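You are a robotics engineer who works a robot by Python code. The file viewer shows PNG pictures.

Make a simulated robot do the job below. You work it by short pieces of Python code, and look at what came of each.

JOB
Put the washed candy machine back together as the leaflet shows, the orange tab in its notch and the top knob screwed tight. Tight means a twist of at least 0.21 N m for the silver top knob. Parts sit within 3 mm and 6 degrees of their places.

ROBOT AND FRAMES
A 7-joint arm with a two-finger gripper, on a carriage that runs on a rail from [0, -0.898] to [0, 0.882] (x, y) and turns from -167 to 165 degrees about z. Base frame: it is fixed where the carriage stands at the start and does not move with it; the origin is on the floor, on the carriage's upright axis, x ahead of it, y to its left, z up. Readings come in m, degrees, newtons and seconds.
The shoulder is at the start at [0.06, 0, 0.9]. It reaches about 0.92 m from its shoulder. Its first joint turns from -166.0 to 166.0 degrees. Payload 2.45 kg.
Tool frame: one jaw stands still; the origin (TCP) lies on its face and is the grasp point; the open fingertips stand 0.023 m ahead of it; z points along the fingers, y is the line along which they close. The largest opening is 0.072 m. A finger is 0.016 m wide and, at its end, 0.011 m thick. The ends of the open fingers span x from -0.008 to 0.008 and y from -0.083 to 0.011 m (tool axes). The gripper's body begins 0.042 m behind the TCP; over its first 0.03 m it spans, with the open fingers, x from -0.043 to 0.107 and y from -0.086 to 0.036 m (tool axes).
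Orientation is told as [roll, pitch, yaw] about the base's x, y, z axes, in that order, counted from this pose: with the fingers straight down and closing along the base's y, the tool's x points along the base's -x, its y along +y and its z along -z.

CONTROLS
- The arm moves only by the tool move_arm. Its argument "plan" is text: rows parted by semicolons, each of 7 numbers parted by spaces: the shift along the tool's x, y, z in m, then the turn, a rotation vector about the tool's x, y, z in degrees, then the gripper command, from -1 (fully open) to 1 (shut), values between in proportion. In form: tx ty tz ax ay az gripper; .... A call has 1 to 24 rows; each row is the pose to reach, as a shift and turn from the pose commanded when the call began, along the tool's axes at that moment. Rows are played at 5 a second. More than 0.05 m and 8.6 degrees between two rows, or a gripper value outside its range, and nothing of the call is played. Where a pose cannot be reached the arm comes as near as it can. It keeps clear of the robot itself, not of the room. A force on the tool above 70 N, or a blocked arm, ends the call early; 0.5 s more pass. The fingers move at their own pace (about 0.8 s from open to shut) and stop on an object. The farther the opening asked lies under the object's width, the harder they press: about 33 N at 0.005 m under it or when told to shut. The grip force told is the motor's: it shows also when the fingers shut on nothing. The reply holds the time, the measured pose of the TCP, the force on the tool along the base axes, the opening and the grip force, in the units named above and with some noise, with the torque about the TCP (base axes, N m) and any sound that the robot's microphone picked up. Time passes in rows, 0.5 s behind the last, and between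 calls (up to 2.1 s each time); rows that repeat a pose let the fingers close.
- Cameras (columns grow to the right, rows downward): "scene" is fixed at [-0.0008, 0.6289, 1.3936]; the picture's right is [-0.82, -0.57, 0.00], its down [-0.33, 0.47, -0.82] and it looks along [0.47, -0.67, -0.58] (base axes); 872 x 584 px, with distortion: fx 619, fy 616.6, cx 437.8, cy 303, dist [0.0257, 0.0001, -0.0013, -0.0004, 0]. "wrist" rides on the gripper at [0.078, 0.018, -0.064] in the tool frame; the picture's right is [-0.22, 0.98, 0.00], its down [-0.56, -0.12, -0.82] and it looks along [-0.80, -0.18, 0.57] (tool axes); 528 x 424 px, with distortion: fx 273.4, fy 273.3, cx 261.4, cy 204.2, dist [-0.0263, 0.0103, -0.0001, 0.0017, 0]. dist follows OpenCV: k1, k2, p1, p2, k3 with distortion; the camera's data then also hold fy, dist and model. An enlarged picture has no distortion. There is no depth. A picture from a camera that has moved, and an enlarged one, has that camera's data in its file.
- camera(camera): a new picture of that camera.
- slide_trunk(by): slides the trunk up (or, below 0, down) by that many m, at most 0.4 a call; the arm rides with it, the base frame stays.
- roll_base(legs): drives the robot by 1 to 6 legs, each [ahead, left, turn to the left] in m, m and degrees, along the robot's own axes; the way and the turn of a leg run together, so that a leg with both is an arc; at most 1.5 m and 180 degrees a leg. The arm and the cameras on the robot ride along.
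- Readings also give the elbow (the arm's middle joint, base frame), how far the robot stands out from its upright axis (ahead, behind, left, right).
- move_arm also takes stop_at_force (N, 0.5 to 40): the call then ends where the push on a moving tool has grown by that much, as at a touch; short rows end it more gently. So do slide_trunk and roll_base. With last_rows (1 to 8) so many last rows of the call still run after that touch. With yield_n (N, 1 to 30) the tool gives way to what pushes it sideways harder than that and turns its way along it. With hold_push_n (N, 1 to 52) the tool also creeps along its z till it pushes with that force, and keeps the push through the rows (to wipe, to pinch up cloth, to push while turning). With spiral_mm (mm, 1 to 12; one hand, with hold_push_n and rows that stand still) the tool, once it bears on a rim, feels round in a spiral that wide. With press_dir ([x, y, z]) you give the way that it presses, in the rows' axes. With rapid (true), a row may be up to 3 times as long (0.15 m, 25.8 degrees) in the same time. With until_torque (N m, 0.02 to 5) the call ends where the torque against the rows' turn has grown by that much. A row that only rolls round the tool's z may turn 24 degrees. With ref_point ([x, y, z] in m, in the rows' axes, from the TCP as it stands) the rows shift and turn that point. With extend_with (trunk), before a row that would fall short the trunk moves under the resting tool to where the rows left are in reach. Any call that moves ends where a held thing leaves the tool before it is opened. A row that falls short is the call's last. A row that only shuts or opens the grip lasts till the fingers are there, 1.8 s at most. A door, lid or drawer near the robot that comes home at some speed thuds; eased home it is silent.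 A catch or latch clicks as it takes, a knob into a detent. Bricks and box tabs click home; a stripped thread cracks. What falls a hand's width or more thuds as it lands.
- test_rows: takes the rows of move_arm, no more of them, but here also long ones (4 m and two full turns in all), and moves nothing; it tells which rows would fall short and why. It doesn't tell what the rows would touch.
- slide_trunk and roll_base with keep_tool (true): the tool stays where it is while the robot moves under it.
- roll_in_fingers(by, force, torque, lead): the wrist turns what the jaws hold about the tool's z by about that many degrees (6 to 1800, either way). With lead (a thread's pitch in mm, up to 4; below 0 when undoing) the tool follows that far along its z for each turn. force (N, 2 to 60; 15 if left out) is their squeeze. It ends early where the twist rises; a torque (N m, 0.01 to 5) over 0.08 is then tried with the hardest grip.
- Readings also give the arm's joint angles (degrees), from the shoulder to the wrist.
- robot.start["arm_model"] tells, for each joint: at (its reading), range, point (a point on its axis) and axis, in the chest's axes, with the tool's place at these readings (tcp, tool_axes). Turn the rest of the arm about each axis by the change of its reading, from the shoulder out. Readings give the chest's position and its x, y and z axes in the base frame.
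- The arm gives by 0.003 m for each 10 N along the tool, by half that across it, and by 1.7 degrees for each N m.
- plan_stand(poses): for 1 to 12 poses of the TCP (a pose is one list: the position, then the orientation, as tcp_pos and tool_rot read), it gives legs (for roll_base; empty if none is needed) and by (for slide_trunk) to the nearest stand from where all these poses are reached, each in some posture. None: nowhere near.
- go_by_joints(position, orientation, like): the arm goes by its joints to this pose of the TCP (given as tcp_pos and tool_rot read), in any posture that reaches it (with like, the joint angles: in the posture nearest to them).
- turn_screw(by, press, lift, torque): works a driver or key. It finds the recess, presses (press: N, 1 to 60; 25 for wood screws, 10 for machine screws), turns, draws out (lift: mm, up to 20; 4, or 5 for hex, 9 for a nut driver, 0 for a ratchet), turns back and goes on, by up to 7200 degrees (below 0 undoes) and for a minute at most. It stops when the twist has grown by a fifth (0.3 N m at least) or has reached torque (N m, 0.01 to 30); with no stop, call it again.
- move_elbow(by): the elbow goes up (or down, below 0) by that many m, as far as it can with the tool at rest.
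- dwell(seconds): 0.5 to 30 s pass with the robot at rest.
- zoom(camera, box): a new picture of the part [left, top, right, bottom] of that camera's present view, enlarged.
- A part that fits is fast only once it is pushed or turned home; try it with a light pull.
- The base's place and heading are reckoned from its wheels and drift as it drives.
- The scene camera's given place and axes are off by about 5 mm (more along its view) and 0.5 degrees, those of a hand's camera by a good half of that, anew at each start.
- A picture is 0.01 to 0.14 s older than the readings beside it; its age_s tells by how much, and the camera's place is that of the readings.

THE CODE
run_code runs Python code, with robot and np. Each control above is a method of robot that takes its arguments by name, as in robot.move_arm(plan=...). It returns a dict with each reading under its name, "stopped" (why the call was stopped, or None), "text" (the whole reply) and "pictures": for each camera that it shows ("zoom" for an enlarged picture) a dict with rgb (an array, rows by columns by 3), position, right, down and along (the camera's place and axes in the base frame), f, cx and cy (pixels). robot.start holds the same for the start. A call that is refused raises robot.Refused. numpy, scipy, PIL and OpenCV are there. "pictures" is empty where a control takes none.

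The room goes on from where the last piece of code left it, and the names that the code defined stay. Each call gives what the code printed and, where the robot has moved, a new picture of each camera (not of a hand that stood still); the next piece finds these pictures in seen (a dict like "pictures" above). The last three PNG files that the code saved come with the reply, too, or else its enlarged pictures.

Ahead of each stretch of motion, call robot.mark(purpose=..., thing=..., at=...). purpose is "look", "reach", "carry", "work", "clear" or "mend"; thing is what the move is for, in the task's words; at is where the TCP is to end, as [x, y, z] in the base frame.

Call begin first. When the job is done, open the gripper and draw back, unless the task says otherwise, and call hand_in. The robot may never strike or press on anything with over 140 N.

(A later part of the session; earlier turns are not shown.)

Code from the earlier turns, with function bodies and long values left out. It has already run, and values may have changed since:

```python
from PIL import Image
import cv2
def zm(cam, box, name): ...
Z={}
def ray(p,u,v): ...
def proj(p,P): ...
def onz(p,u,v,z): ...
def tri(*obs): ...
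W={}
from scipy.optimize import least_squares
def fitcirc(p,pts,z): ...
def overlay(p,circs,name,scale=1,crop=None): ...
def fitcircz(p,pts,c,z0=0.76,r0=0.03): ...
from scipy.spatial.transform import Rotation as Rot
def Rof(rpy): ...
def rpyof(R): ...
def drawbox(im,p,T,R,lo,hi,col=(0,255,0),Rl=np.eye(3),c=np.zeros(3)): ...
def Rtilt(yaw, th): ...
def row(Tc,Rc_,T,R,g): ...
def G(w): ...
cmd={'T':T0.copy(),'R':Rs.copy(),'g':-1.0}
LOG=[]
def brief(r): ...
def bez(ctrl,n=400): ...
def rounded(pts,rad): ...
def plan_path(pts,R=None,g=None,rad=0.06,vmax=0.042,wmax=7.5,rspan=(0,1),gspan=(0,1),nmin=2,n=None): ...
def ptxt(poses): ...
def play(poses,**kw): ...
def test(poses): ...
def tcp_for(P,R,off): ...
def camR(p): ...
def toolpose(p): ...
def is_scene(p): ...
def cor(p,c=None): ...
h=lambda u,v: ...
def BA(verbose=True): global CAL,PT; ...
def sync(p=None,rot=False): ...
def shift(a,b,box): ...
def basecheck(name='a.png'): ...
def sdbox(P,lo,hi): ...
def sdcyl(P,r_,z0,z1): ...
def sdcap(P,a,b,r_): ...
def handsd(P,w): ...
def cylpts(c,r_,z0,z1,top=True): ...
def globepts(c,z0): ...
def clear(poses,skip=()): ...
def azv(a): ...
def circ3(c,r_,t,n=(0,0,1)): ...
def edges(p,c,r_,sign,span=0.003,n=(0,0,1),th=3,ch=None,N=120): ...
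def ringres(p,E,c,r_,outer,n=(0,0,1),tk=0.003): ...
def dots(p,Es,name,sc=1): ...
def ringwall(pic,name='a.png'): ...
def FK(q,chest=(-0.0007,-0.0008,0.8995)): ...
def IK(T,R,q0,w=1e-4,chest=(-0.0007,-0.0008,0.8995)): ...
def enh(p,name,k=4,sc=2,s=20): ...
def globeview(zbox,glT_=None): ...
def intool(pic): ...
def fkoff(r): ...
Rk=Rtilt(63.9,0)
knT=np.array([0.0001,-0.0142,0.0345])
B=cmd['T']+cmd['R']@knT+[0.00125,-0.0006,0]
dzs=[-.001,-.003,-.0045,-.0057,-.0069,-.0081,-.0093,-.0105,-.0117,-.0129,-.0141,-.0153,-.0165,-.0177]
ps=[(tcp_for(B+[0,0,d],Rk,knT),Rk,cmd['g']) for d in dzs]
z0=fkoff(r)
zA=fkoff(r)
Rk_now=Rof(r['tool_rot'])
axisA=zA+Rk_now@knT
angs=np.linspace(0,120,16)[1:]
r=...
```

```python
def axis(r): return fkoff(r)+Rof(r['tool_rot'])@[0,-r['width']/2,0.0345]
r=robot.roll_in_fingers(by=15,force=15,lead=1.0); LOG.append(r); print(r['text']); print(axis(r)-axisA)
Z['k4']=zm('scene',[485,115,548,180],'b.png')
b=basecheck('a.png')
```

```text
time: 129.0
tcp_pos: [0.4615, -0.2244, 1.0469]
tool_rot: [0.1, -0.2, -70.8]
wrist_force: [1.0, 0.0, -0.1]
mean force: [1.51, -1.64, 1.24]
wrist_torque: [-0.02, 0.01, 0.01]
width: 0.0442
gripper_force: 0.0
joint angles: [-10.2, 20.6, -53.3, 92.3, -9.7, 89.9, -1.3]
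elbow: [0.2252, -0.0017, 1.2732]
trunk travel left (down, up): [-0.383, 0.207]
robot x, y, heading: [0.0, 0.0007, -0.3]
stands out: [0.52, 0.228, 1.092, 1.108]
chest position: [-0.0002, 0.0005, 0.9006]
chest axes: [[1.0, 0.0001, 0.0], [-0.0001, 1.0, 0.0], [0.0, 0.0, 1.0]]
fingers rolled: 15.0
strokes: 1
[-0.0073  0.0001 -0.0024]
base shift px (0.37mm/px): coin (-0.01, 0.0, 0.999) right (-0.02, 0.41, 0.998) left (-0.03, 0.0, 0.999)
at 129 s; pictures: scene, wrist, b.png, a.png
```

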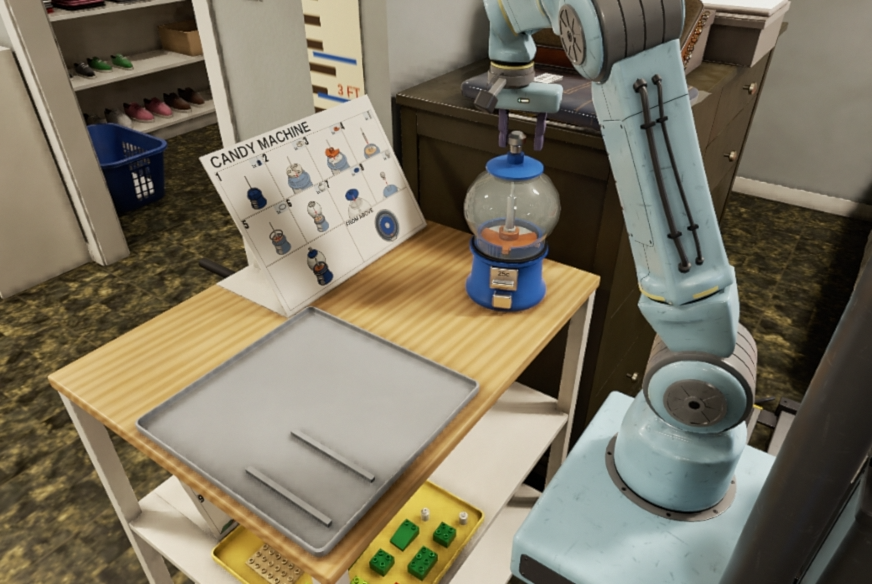

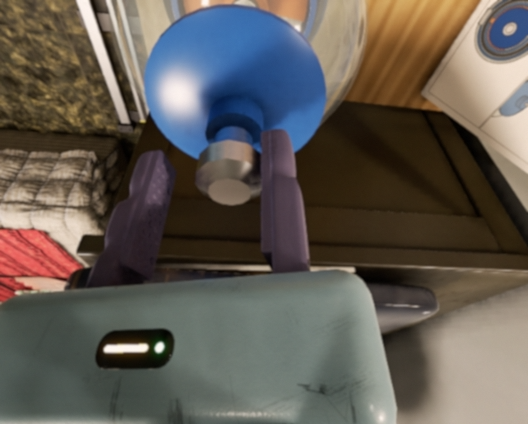

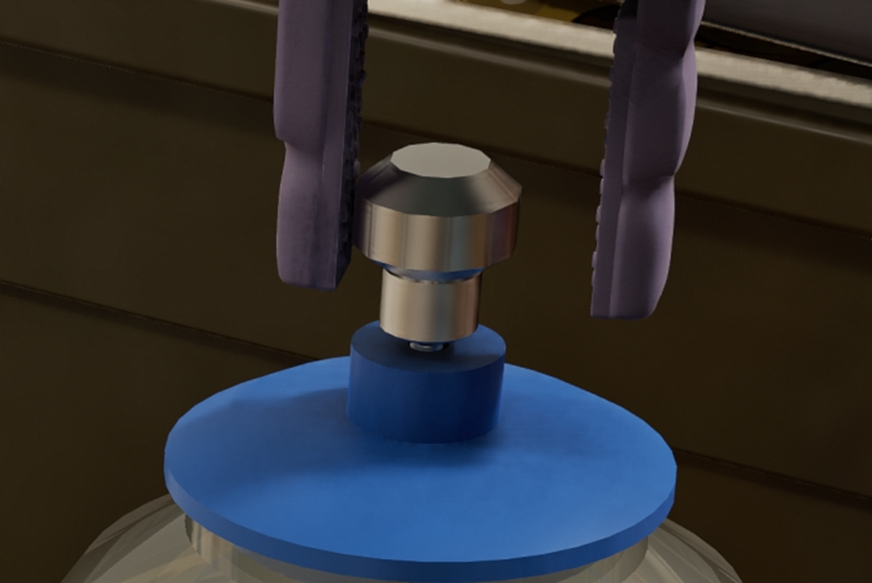

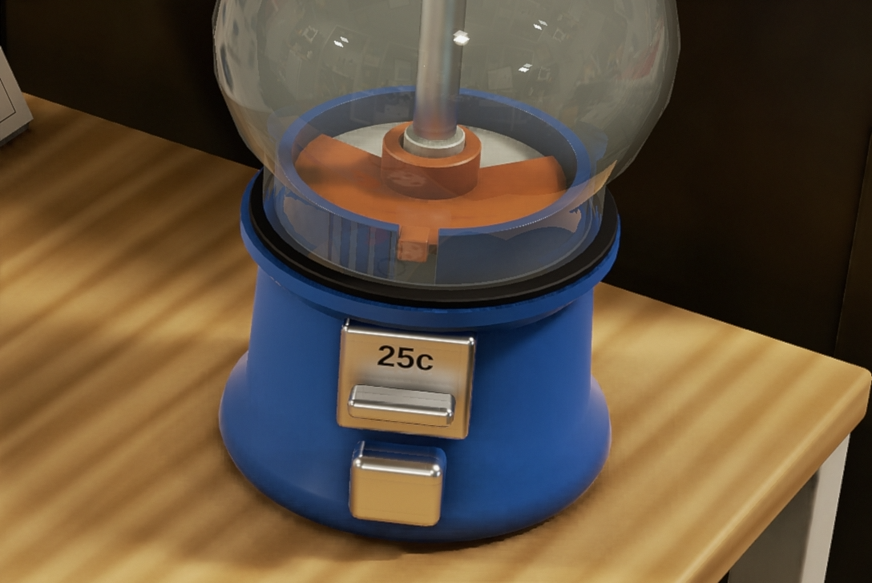

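```python
W['k4']=zm('wrist',[170,100,300,215],'a.png')
Image.fromarray(cv2.resize(W['k4']['rgb'],None,fx=2,fy=2,interpolation=cv2.INTER_CUBIC)).save('a.png')
W['k4b']=zm('wrist',[130,0,350,200],'b.png')
def lidfit(pic,c0=(0,-0.0142,0.061)):
    p=intool(pic); c=np.array(c0,float)
    for span in (0.006,0.002):
        E=edges(p,c,0.0468,1,span,th=8,ch=(1,0,-1),n=(0,0,-1)); E=E[E[:,1]<np.percentile(E[:,1],80)]
        f=least_squares(lambda x:ringres(p,E,x,0.0468,True,n=(0,0,-1),tk=0.0035),c,loss='cauchy',f_scale=0.0002,x_scale=1e-3); c=f.x
    return c
for k in ('kh2','k3','k4b'): print(k,lidfit(W[k])*1e3)
for rr in LOG[-3:]: print(fkoff(rr))
```

```text
kh2 [  0.2063 -14.6925  61.3445]
k3 [ -0.5777 -14.6463  60.6089]
k4b [ -3.5382 -15.0563  59.3162]
[ 0.4355 -0.226   1.0485]
[ 0.4605 -0.2247  1.0476]
[ 0.4616 -0.225   1.0461]
at 129 s; pictures: a.png, b.png
```

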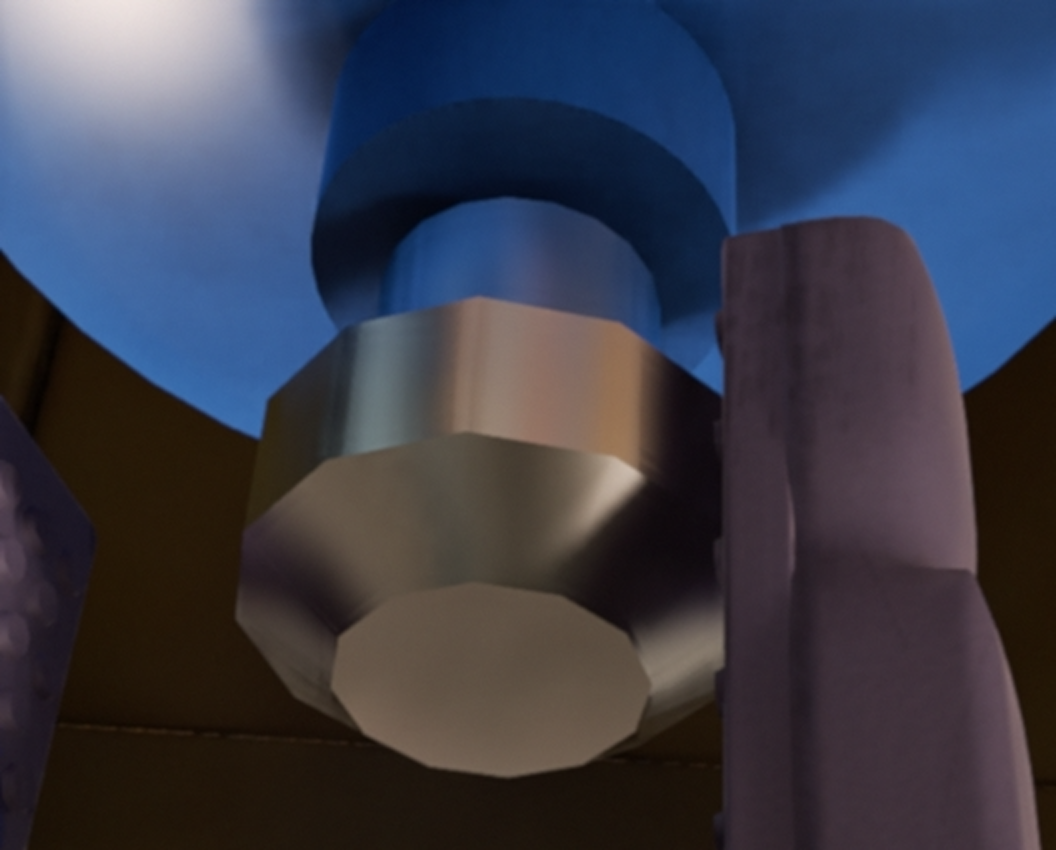

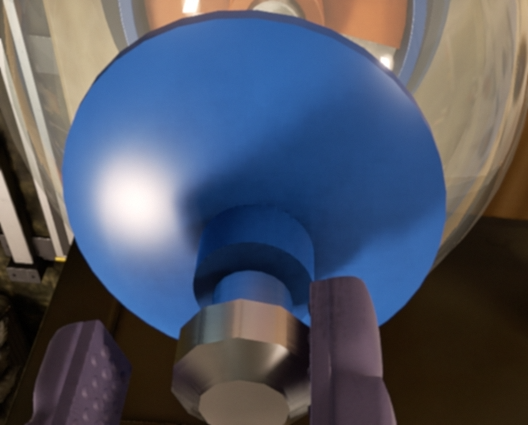

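```python
pk=intool(W['k4']); E=[h(*q) for q in [(465,431),(618,456),(325,461),(243,534),(236,617),(295,698)]]
for z in (0.007,0.0075,0.008): print(z,fitcirc(pk,E,z)[0]*1e3)
c=fitcirc(pk,E,0.0075)[0]; Pk=np.array([onz(pk,*e,0.0075)[:2] for e in E])-c[:2]
ca=np.degrees(np.angle(np.exp(12j*(np.arctan2(Pk[:,1],Pk[:,0])-np.radians(15))).mean())/12); print('flat misalign',ca)
GK=G(0.019); GO=G(0.038); REF=[0.0,-0.0142,0.0]
def ramp(total,step):
    for N in range(2,40):
        v=np.minimum(1,np.minimum(np.arange(1,N+1),np.arange(N,0,-1))/2.5)
        if abs(total)/v.sum()<=step: return np.cumsum(v)/v.sum()*total
def show(r):
    LOG.append(r); print({k:r.get(k) for k in ('time','tool_rot','wrist_force','wrist_torque','width','joint angles','stopped')}, 'axis',(fkoff(r)+Rof(r['tool_rot'])@[0,-0.0142,0.0345]-axisA)*1e3)
    for k in r:
        if k not in robot.start and not k.startswith('joints allow'): print('   ',k,r[k])
dx,dy=c[0],c[1]+0.0142; print(dx,dy); assert abs(dx)<0.005 and abs(dy)<0.002 and abs(ca)<8
robot.mark(purpose='mend',thing='silver top knob',at=list(map(float,fkoff(r)+Rof(r['tool_rot'])@[dx,dy,0])))
r=robot.move_arm(plan=f'{dx:.5f} {dy+0.0005:.5f} -0.0015 0 0 {ca:.2f} {GO:.3f};{dx:.5f} {dy:.5f} -0.0015 0 0 {ca:.2f} {GK:.3f}',ref_point=REF); show(r)
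W['k5']=zm('wrist',[130,0,350,200],'b.png'); print(lidfit(W['k5'])*1e3)
```

```text
0.007 [ -2.1292 -14.2178  14.9328]
0.0075 [ -2.7086 -14.4356  15.0365]
0.008 [ -3.288  -14.6534  15.1402]
flat misalign -3.3538534081926183
-0.002708588608335876 -0.00023562987736128367
{'time': 129.6, 'tool_rot': [-0.1, -0.1, -67.7], 'wrist_force': [-1.3, 1.1, 0.0], 'wrist_torque': [0.01, 0.01, 0.04], 'width': 0.0283, 'joint angles': [-9.2, 20.5, -52.4, 92.0, -10.0, 90.1, -4.3], 'stopped': None} axis [-0.227  -0.3258 -1.6899]
[ -1.1779 -14.5453  59.8961]
at 130 s; pictures: scene, wrist, b.png
```

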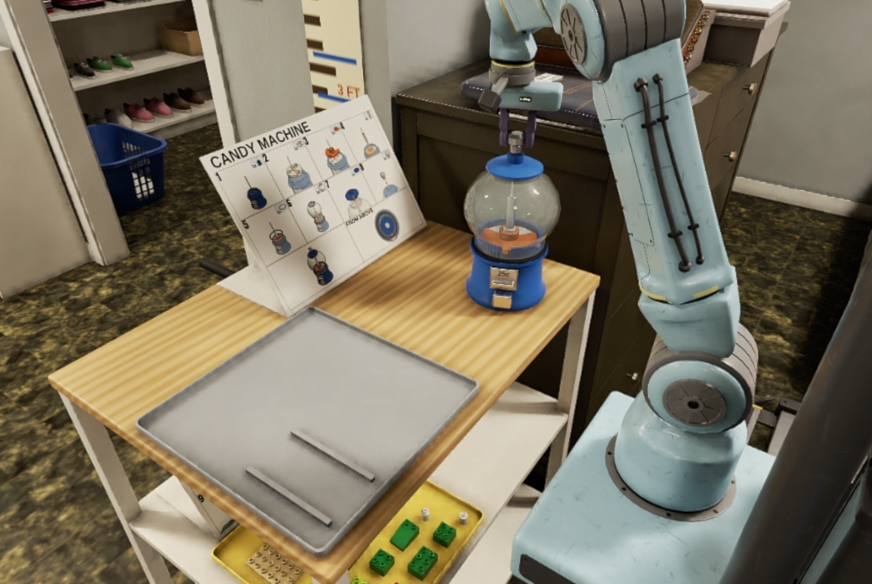

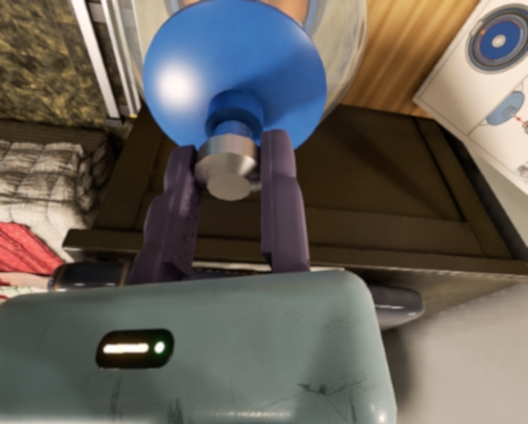

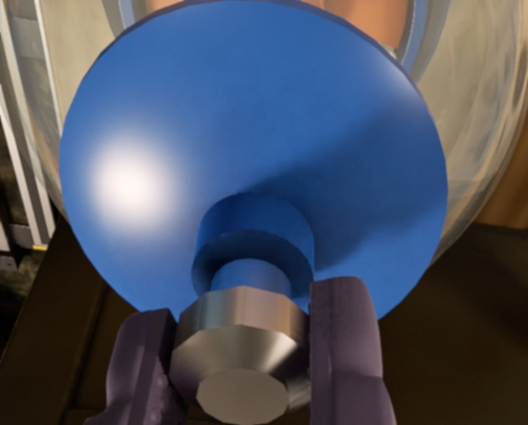

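```python
PITCH=0.001
def tcprow(a,ref,dz=0,c=0,g=0,ex=(0,0)):
    Rz=Rot.from_euler('z',a,degrees=True).as_matrix(); d=np.array(ref)+Rz@(np.array([ex[0],c+ex[1],0])-np.array(ref))+[0,0,dz]
    return f'{d[0]:.5f} {d[1]:.5f} {d[2]:.5f} 0 0 {a:.2f} {g:.3f}'
def forward(total,kx=0,step=14,tq=0.13):
    ref=[kx,-0.0142,0]
    kw={'rapid':True} if step>8.5 else {}
    r=robot.move_arm(plan=';'.join(f'0 0 {PITCH*a/360:.5f} 0 0 {a:.2f} {GK:.3f}' for a in ramp(total,step)),ref_point=ref,until_torque=tq,**kw); show(r); return r
def back(total,kx=0,dz=0):
    ref=[kx,-0.0142,0]; A=ramp(total,22)
    rows=[tcprow(0,ref,0,0.0,GO),tcprow(-1,ref,0,0.003,GO)]+[tcprow(-a,ref,dz,0.004 if i<len(A)-1 else 0.0025,GO,(kx,0)) for i,a in enumerate(A)]
    rows+=[tcprow(-total,ref,dz,0,GO,(kx,0)),tcprow(-total,ref,dz,0,GK,(kx,0))]
    r=robot.move_arm(plan=';'.join(rows),rapid=True); show(r); return r
print(robot.test_rows(plan=';'.join(tcprow(a,REF,g=GK) for a in (40,80,120,60,0,-50,-100,-150,-100,-50,0,60,120)))['text'])
def knobh(name='b.png'):
    p=zm('scene',[485,115,548,180],name); print('knob top shift px',shift(Z['k3'],p,(385,135,495,182)),'lid',shift(Z['k3'],p,(345,380,510,450))); return p
robot.mark(purpose='work',thing='silver top knob',at=list(map(float,tcp_for(axisA,Rtilt(-188,0),knT))))
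r=forward(120,kx=-0.0005)
p=knobh()
```

```text
every row is in reach
{'time': 133.0, 'tool_rot': [0.2, 0.1, 172.3], 'wrist_force': [-4.0, 1.8, -0.5], 'wrist_torque': [0.03, 0.04, 0.09], 'width': 0.0283, 'joint angles': [-20.0, 39.8, -89.3, 92.4, 6.2, 106.0, 83.2], 'stopped': None} axis [ 0.4916 -0.8185 -1.6105]
knob top shift px (25.0, 1.24, 0.17) lid (-25.0, 25.0, 0.03)
at 133 s; pictures: scene, wrist, b.png
```

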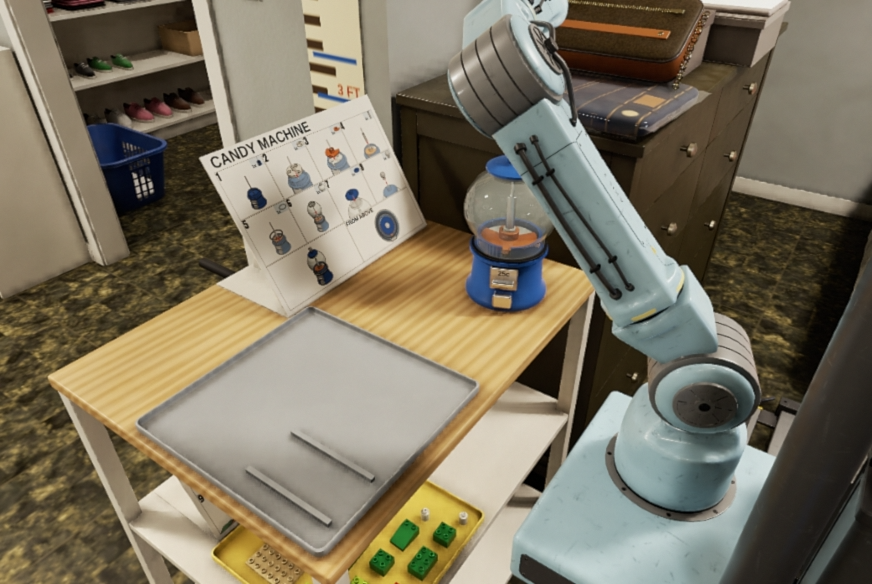

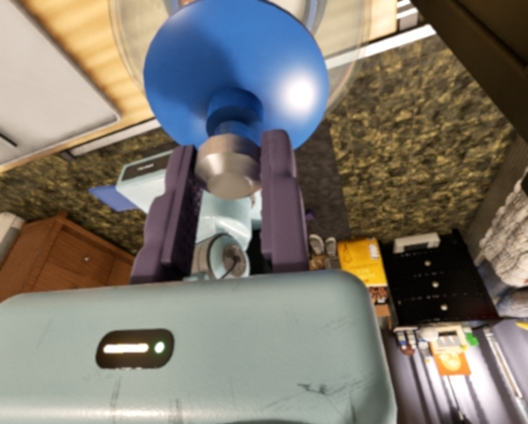

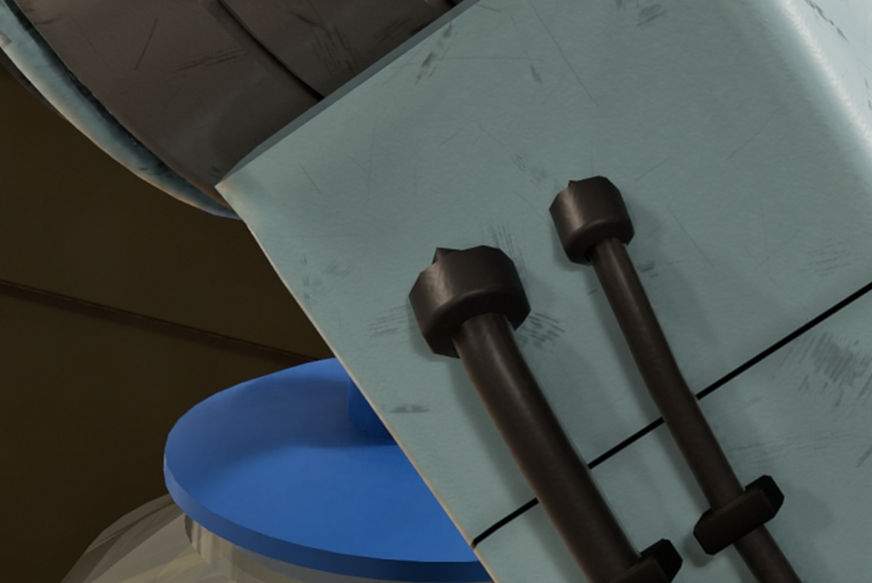

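```python
robot.mark(purpose='work',thing='silver top knob',at=list(map(float,tcp_for(axisA,Rtilt(82,0),knT))))
r=back(270,kx=-0.0002)
p=knobh()
W['k5']=zm('wrist',[130,0,350,200],'a.png'); print(lidfit(W['k5'])*1e3)
b=basecheck('c.png')
```

```text
{'time': 137.7, 'tool_rot': [-0.3, 0.2, 82.9], 'wrist_force': [-3.0, 1.5, 0.9], 'wrist_torque': [0.03, 0.05, 0.03], 'width': 0.0283, 'joint angles': [10.6, 12.5, -25.5, 96.2, -19.4, 85.9, -145.2], 'stopped': None} axis [ 0.5207  0.1774 -1.2503]
knob top shift px (0.26, 2.22, 0.877) lid (-0.09, 0.16, 0.967)
[  0.2993 -14.2976  60.179 ]
base shift px (0.37mm/px): coin (-0.01, -0.01, 0.995) right (0.01, -0.02, 0.999) left (-0.04, 0.0, 0.999)
at 138 s; pictures: scene, wrist, b.png, a.png, c.png
```

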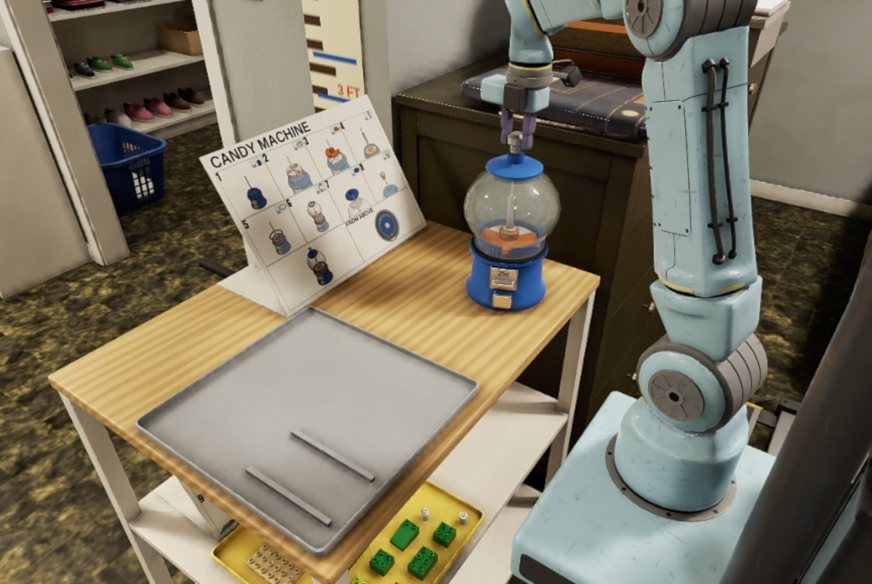

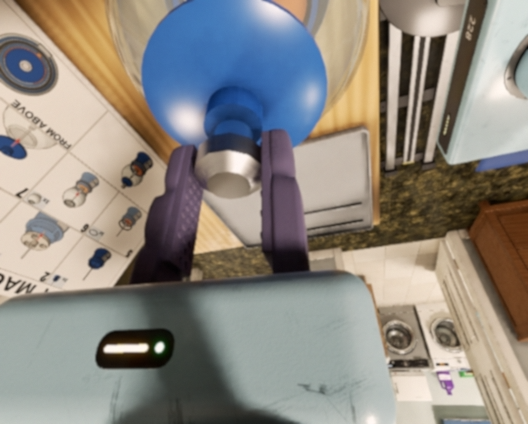

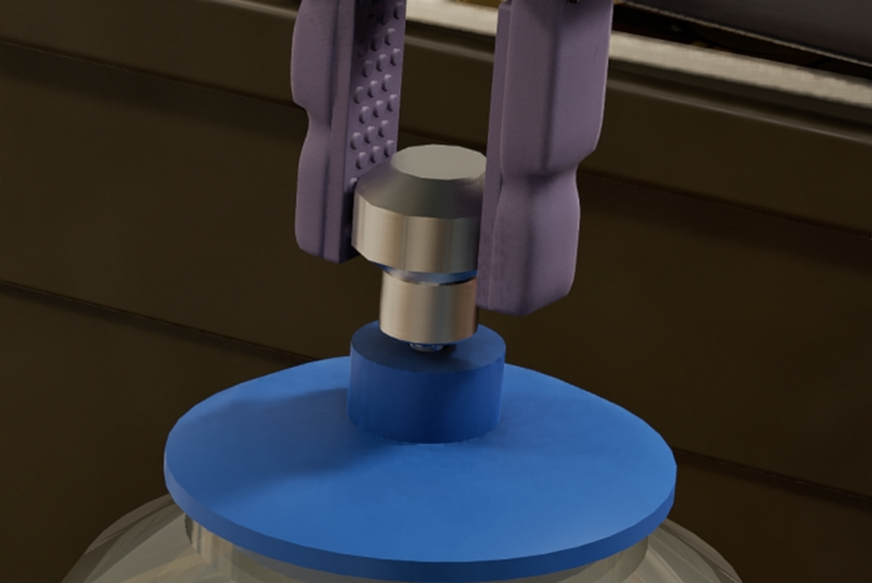

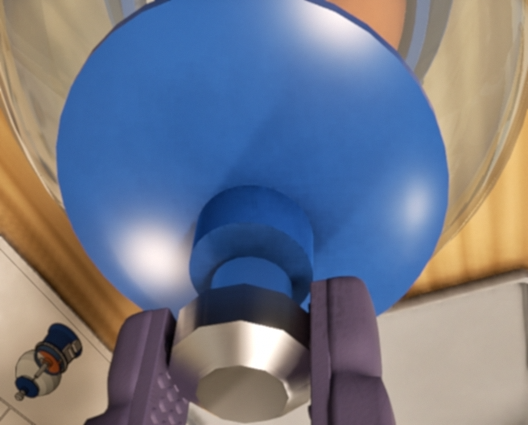

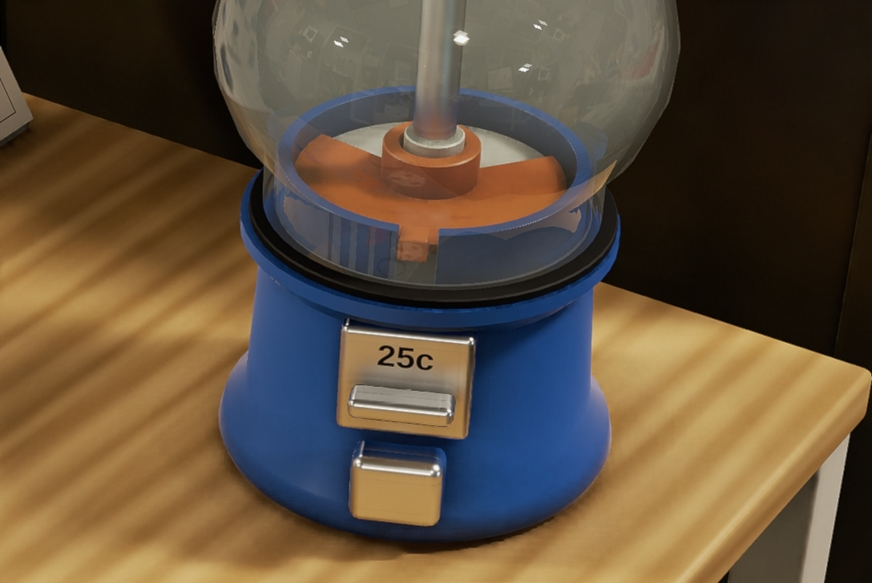

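```python
def forward(total,kx=0,step=14,tq=0.13,sh=(0,0,0)):
    ref=[kx,-0.0142,0]; s_=Rof(LOG[-1]['tool_rot']).T@np.array(sh)
    kw={'rapid':True} if step>8.5 else {}
    robot.mark(purpose='work',thing='silver top knob',at=list(map(float,tcp_for(axisA+[0,0,-.002],Rtilt(LOG[-1]['tool_rot'][2]-total,0),knT))))
    r=robot.move_arm(plan=';'.join(f'{s_[0]:.5f} {s_[1]:.5f} {s_[2]+PITCH*a/360:.5f} 0 0 {a:.2f} {GK:.3f}' for a in ramp(total,step)),ref_point=ref,until_torque=tq,**kw); show(r); return r
def regrip(total,**kw):
    robot.mark(purpose='work',thing='silver top knob',at=list(map(float,tcp_for(axisA+[0,0,-.002],Rtilt(LOG[-1]['tool_rot'][2]+total,0),knT))))
    return back(total,**kw)
def zof(p,u,v):
    o_,d_=ray(cor(p),u,v); t=((np.array([0.4483,-0.2330])-o_[:2])@d_[:2])/(d_[:2]@d_[:2]); return (o_+t*d_)[2]
print('k3 top',zof(Z['k3'],440,160),'lid hub',zof(Z['k3'],428,345),'px/mm',0.01/(zof(Z['k3'],440,160)-zof(Z['k3'],440,170)))
r=forward(210,sh=(-0.0004,0.0002,0))
if not r['stopped']: r=regrip(210)
p=knobh()
W['k5']=zm('wrist',[130,0,350,200],'a.png'); print(lidfit(W['k5'])*1e3)
```

```text
k3 top 1.0435866337251316 lid hub 1.0090156852388348 px/mm 5.467632978946477
{'time': 141.4, 'tool_rot': [0.1, -0.2, -127.5], 'wrist_force': [-1.6, -0.9, -0.8], 'wrist_torque': [-0.03, 0.03, 0.08], 'width': 0.0283, 'joint angles': [-15.2, 27.5, -68.1, 90.9, -2.9, 94.7, 43.4], 'stopped': None} axis [ 0.0842 -0.5803 -2.45  ]
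{'time': 145.4, 'tool_rot': [-0.4, 0.0, 82.4], 'wrist_force': [0.0, 0.9, -0.3], 'wrist_torque': [-0.04, 0.01, 0.02], 'width': 0.0283, 'joint angles': [11.0, 12.4, -25.1, 96.5, -19.2, 85.6, -144.7], 'stopped': None} axis [ 0.077   0.1998 -2.6145]
knob top shift px (0.12, 5.45, 0.864) lid (-0.03, 0.18, 0.958)
[  0.5486 -14.11    59.6587]
at 145 s; pictures: scene, wrist, b.png, a.png
```

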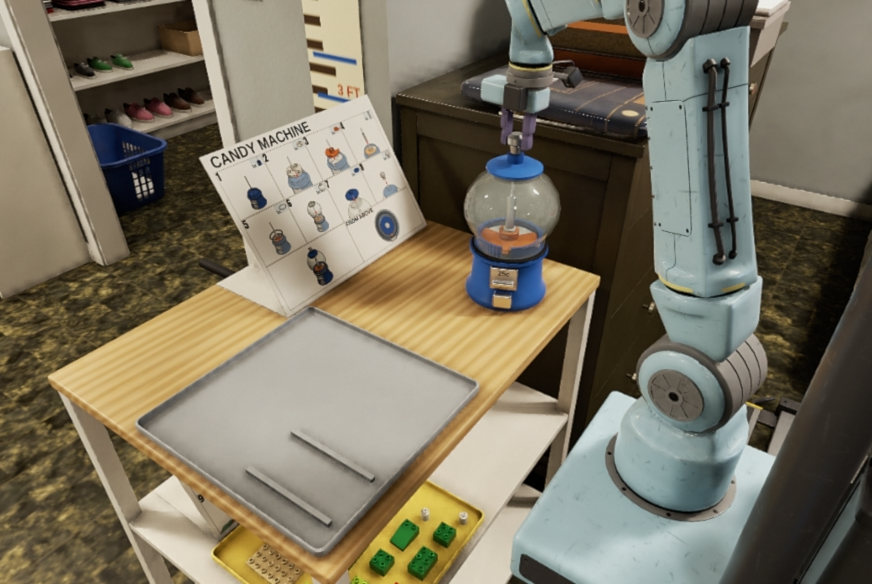

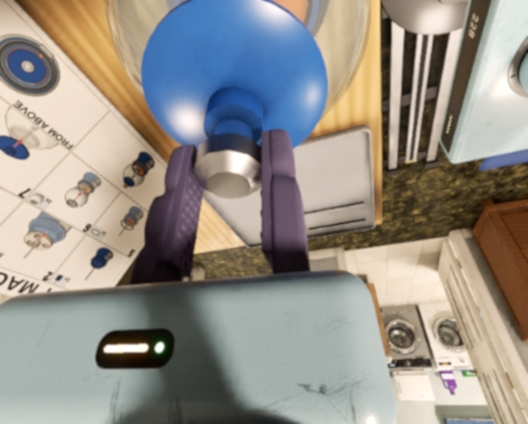

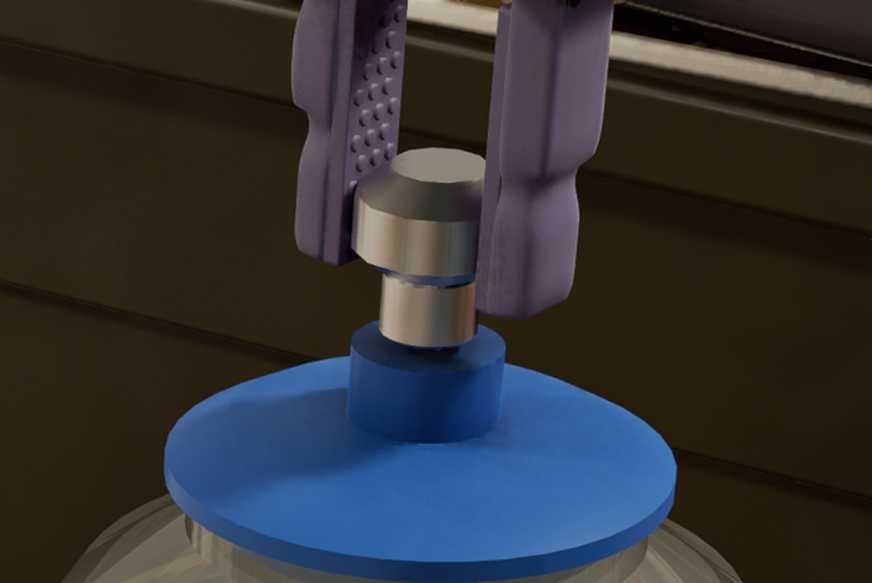

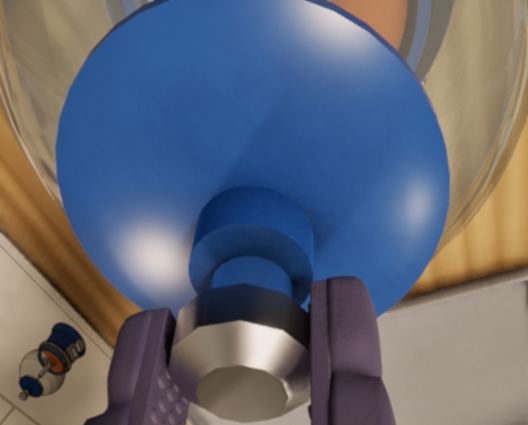

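```python
for i in range(3):
    r=forward(240,kx=0.0002)
    if r['stopped']: print(r['text']); break
    r=regrip(240,kx=0.0001)
    p=knobh()
    if r['stopped'] or np.linalg.norm(r['wrist_force'])>6: break
W['k5']=zm('wrist',[130,0,350,200],'a.png'); print(lidfit(W['k5'])*1e3)
b=basecheck('c.png')
```

```text
{'time': 149.6, 'tool_rot': [0.2, 0.0, -157.5], 'wrist_force': [0.1, -0.6, 0.2], 'wrist_torque': [-0.02, 0.02, 0.02], 'width': 0.0283, 'joint angles': [-18.3, 32.9, -78.8, 91.7, 2.3, 98.9, 64.2], 'stopped': None} axis [ 0.0352 -1.5289 -3.1354]
{'time': 153.7, 'tool_rot': [-0.3, 0.2, 82.6], 'wrist_force': [-0.4, 0.4, -0.3], 'wrist_torque': [0.04, 0.04, 0.0], 'width': 0.0283, 'joint angles': [13.0, 12.2, -22.6, 96.4, -20.0, 85.5, -144.1], 'stopped': None} axis [ 0.1636 -1.3679 -2.21  ]
knob top shift px (-0.05, 9.1, 0.872) lid (-0.05, 0.19, 0.955)
{'time': 158.0, 'tool_rot': [0.1, -0.2, -157.6], 'wrist_force': [-1.2, 1.1, 0.7], 'wrist_torque': [0.07, 0.05, -0.01], 'width': 0.0283, 'joint angles': [-18.0, 32.4, -77.8, 91.5, 1.6, 98.7, 65.0], 'stopped': None} axis [-0.0923 -1.4104 -3.1044]
{'time': 162.2, 'tool_rot': [-0.2, 0.1, 82.7], 'wrist_force': [0.4, 0.1, -0.4], 'wrist_torque': [0.02, 0.02, 0.03], 'width': 0.0283, 'joint angles': [13.8, 12.3, -21.7, 96.4, -20.1, 85.6, -144.0], 'stopped': None} axis [ 0.2587 -1.2883 -3.0239]
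knob top shift px (0.01, 12.76, 0.877) lid (0.22, 0.22, 0.95)
{'time': 166.4, 'tool_rot': [0.2, 0.0, -157.6], 'wrist_force': [2.6, -3.7, 0.7], 'wrist_torque': [0.23, 0.08, 0.0], 'width': 0.0283, 'joint angles': [-18.3, 32.4, -78.0, 91.7, 1.9, 98.4, 65.1], 'stopped': None} axis [ 0.6973 -0.6714 -3.2327]
{'time': 170.5, 'tool_rot': [-0.4, 0.1, 82.8], 'wrist_force': [0.6, -0.4, 0.7], 'wrist_torque': [0.02, 0.01, 0.03], 'width': 0.0283, 'joint angles': [13.9, 12.2, -21.6, 96.7, -19.9, 85.1, -143.9], 'stopped': None} axis [ 1.3095 -0.3763 -3.1631]
knob top shift px (-0.38, 16.46, 0.867) lid (0.42, 0.26, 0.94)
[ -0.3424 -14.1435  58.465 ]
base shift px (0.37mm/px): coin (-0.04, -0.01, 0.997) right (0.02, -0.03, 1.0) left (-0.03, -0.0, 0.999)
at 171 s; pictures: scene, wrist, b.png, a.png, c.png
```

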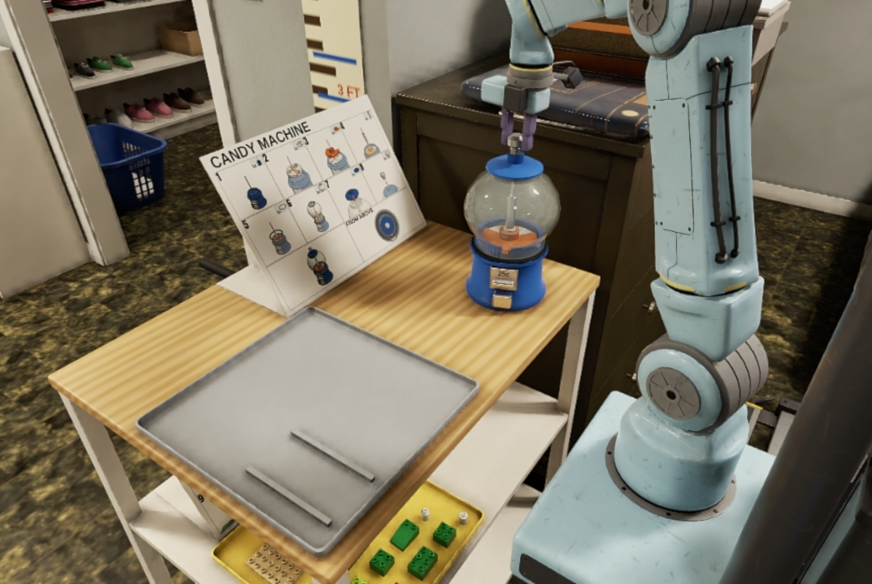

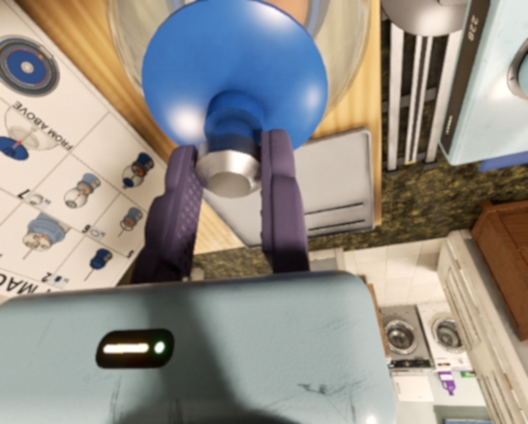

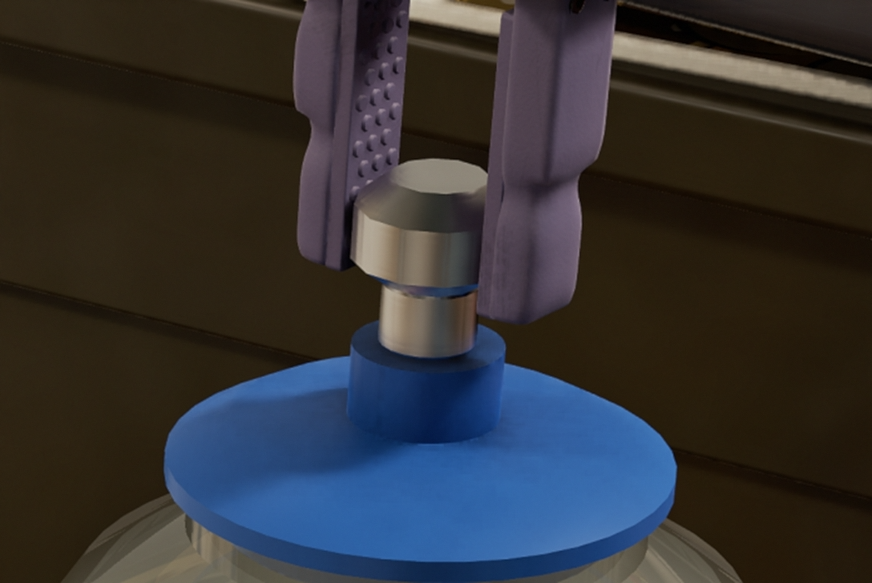

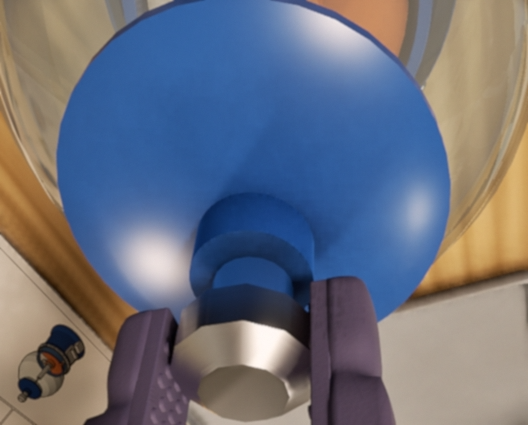

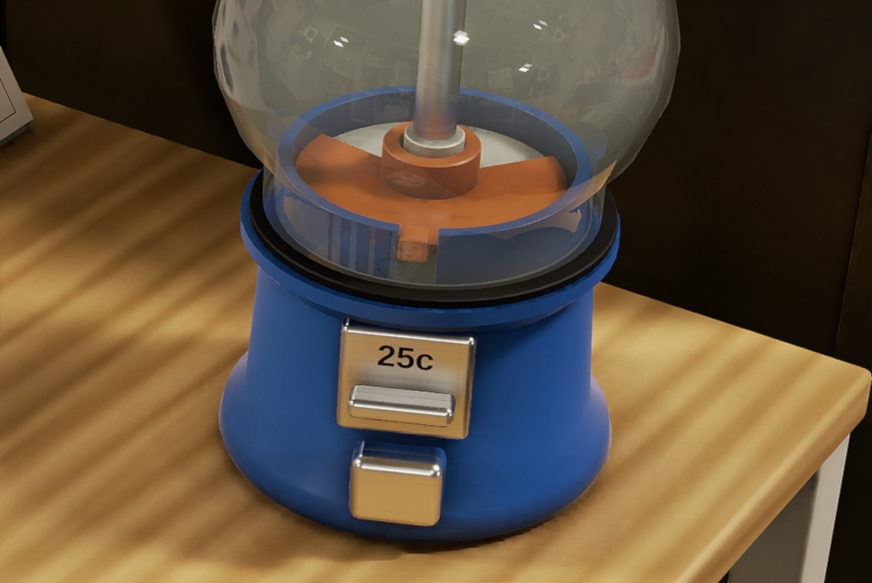

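```python
r=forward(240,kx=-0.0005,step=13)
if not r['stopped']: r=regrip(240,kx=-0.0005)
else: print(r['text'])
p=knobh()
W['k5']=zm('wrist',[130,0,350,200],'a.png'); print(lidfit(W['k5'])*1e3)
Z['gap']=zm('scene',[498,128,532,162],'c.png')
```

```text
{'time': 175.1, 'tool_rot': [0.2, -0.2, -157.3], 'wrist_force': [0.1, 1.5, 0.7], 'wrist_torque': [0.0, 0.03, 0.03], 'width': 0.0283, 'joint angles': [-17.9, 32.0, -77.0, 91.6, 1.4, 98.0, 65.6], 'stopped': None} axis [ 1.7683 -1.7872 -3.463 ]
{'time': 179.3, 'tool_rot': [-0.4, 0.2, 82.7], 'wrist_force': [2.9, -0.3, 1.0], 'wrist_torque': [-0.01, 0.0, 0.08], 'width': 0.0288, 'joint angles': [13.6, 12.1, -21.7, 96.9, -19.9, 84.8, -143.5], 'stopped': None} axis [ 1.4274 -1.1313 -3.5968]
knob top shift px (-0.69, 19.98, 0.874) lid (0.73, 0.35, 0.926)
[  0.5114 -14.1751  57.4003]
at 179 s; pictures: scene, wrist, b.png, a.png, c.png
```

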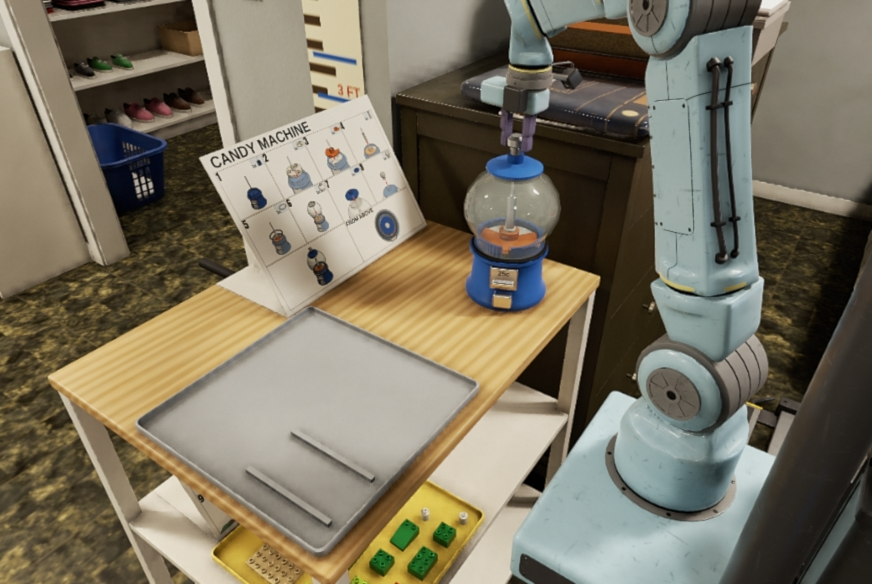

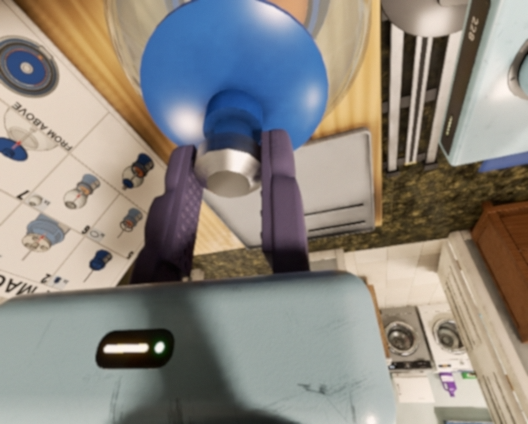

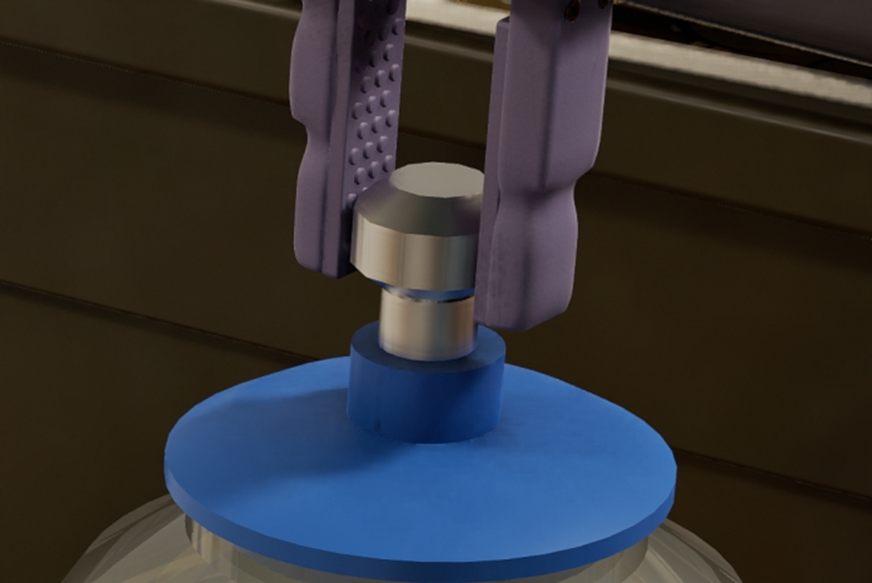

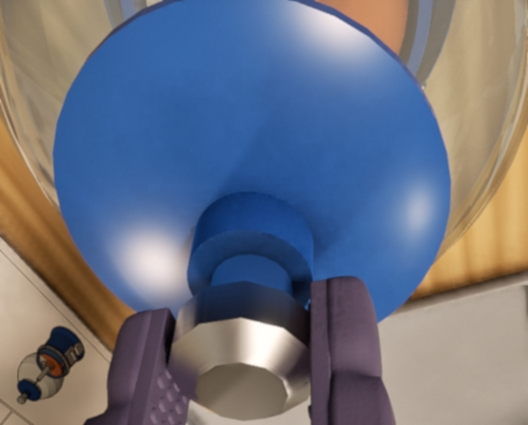

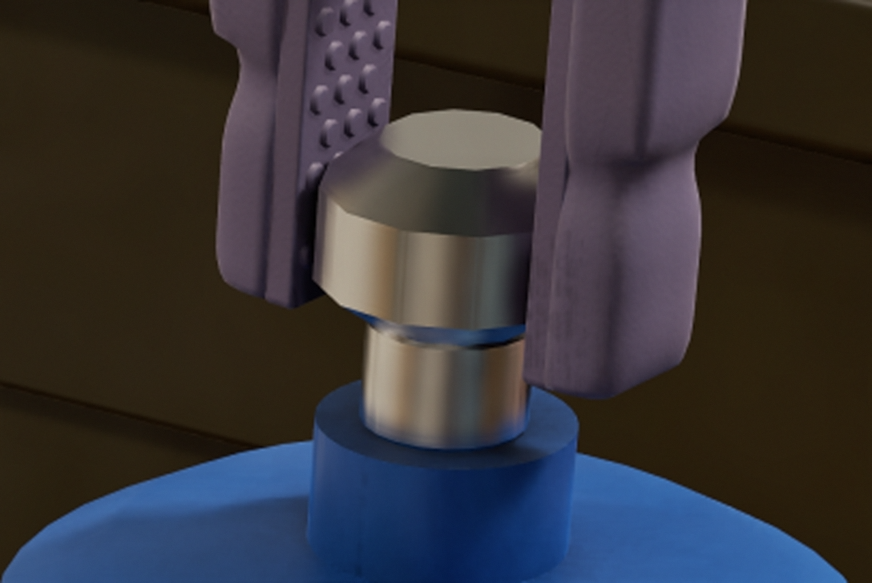

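```python
r=forward(180,kx=0.0002,step=8.3,sh=(0.0003,0,0))
if r['stopped']: print(r['text'])
Z['gap']=zm('scene',[498,128,532,162],'c.png')
```

```text
{'time': 180.8, 'tool_rot': [-0.2, 0.1, 57.7], 'wrist_force': [-1.5, 2.9, 0.2], 'wrist_torque': [-0.02, -0.03, -0.1], 'width': 0.0284, 'joint angles': [8.1, 12.5, -27.5, 96.9, -18.8, 85.1, -119.2], 'stopped': 'stopped in row 5: the torque grew by the amount asked; the commanded pose is now the measured one'} axis [ 1.4572 -1.5337 -3.8388]
    stopped in row 5 the torque grew by the amount asked; the commanded pose is now the measured one
time: 180.8
tcp_pos: [0.4354, -0.2242, 1.0437]
tool_rot: [-0.2, 0.1, 57.7]
wrist_force: [-1.5, 2.9, 0.2]
wrist_torque: [-0.02, -0.03, -0.1]
width: 0.0284
gripper_force: 32.9
joint angles: [8.1, 12.5, -27.5, 96.9, -18.8, 85.1, -119.2]
elbow: [0.1769, -0.0361, 1.2903]
joints allow a turn about the tool's z of: [360.0, -60.0]
trunk travel left (down, up): [-0.384, 0.206]
robot x, y, heading: [0.0, 0.0006, -0.3]
stands out: [0.514, 0.228, 1.092, 1.108]
chest position: [0.0009, -0.0009, 0.9008]
chest axes: [[1.0, 0.0, 0.0001], [0.0, 1.0, -0.0002], [-0.0001, 0.0002, 1.0]]
stopped in row 5: the torque grew by the amount asked; the commanded pose is now the measured one
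at 181 s; pictures: scene, wrist, c.png
```

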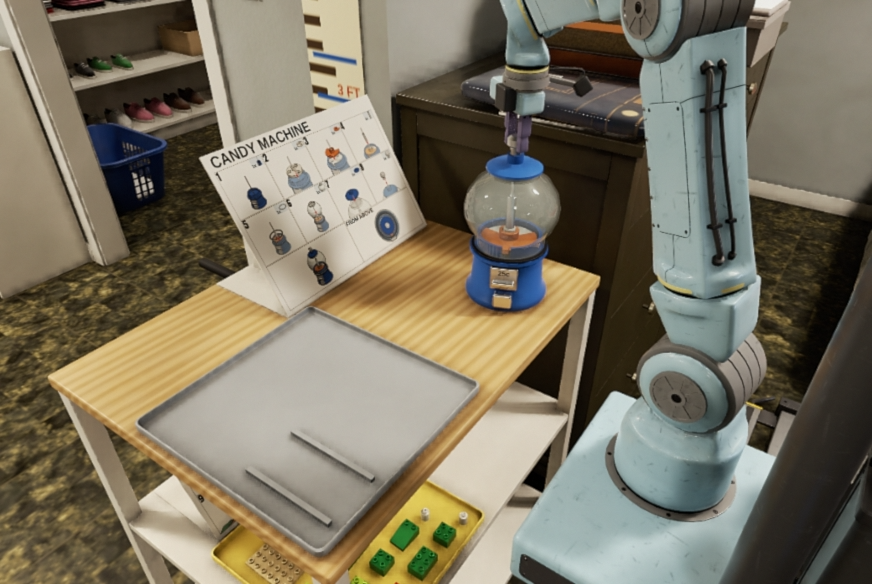

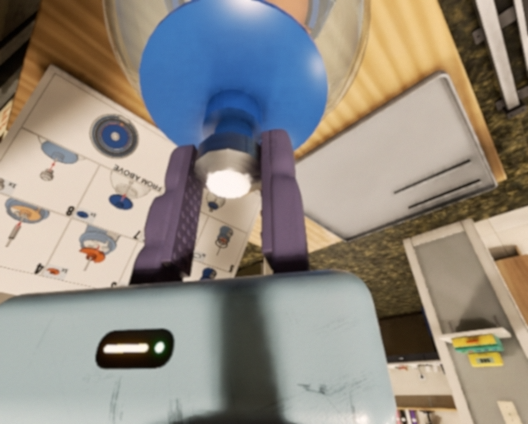

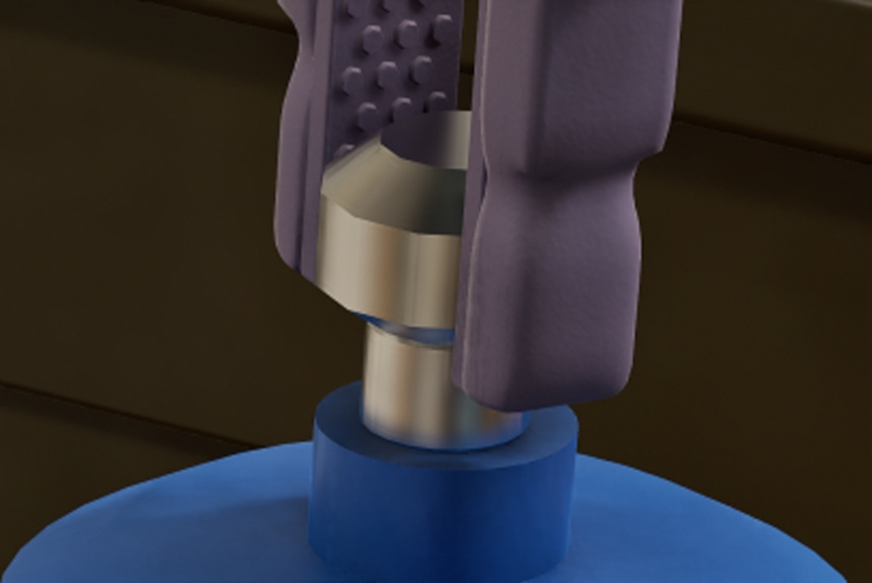

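```python
free=[x['wrist_torque'][2] for x in LOG if x['gripper_force']<1]; bias=np.mean(free); print('bias',bias,np.std(free),len(free))
def twist(r):
    rv=Rof(r['tool_rot'])@[0,-0.0142,0]; F=np.array(r.get('mean force',r['wrist_force']))
    return r['wrist_torque'][2]-bias-np.cross(rv,F)[2]
def tighten(total,tq,step=1.5):
    n=int(np.ceil(total/step)); A=np.linspace(0,total,n+1)[1:]
    robot.mark(purpose='work',thing='silver top knob',at=list(map(float,tcp_for(axisA+[0,0,-.004],Rtilt(LOG[-1]['tool_rot'][2]-total,0),knT))))
    r=robot.move_arm(plan=';'.join(f'0 0 {PITCH*a/360:.5f} 0 0 {a:.2f} {GK:.3f}' for a in A),ref_point=[0.0002,-0.0142,0],until_torque=tq); show(r); print('twist',twist(r)); return r
r=tighten(9,0.42)
b=basecheck('c.png')
```

```text
bias 0.013571428571428571 0.02635123820813817 14
{'time': 182.7, 'tool_rot': [-0.3, 0.2, 49.6], 'wrist_force': [0.8, 0.1, -0.6], 'wrist_torque': [-0.06, 0.03, 0.28], 'width': 0.0284, 'joint angles': [7.0, 12.6, -28.5, 96.9, -18.6, 85.2, -111.1], 'stopped': None} axis [ 1.489  -1.3926 -3.768 ]
twist 0.2579848019986593
base shift px (0.37mm/px): coin (-0.05, -0.01, 0.999) right (0.02, -0.0, 0.999) left (-0.02, -0.0, 0.999)
at 183 s; pictures: scene, wrist, c.png
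```

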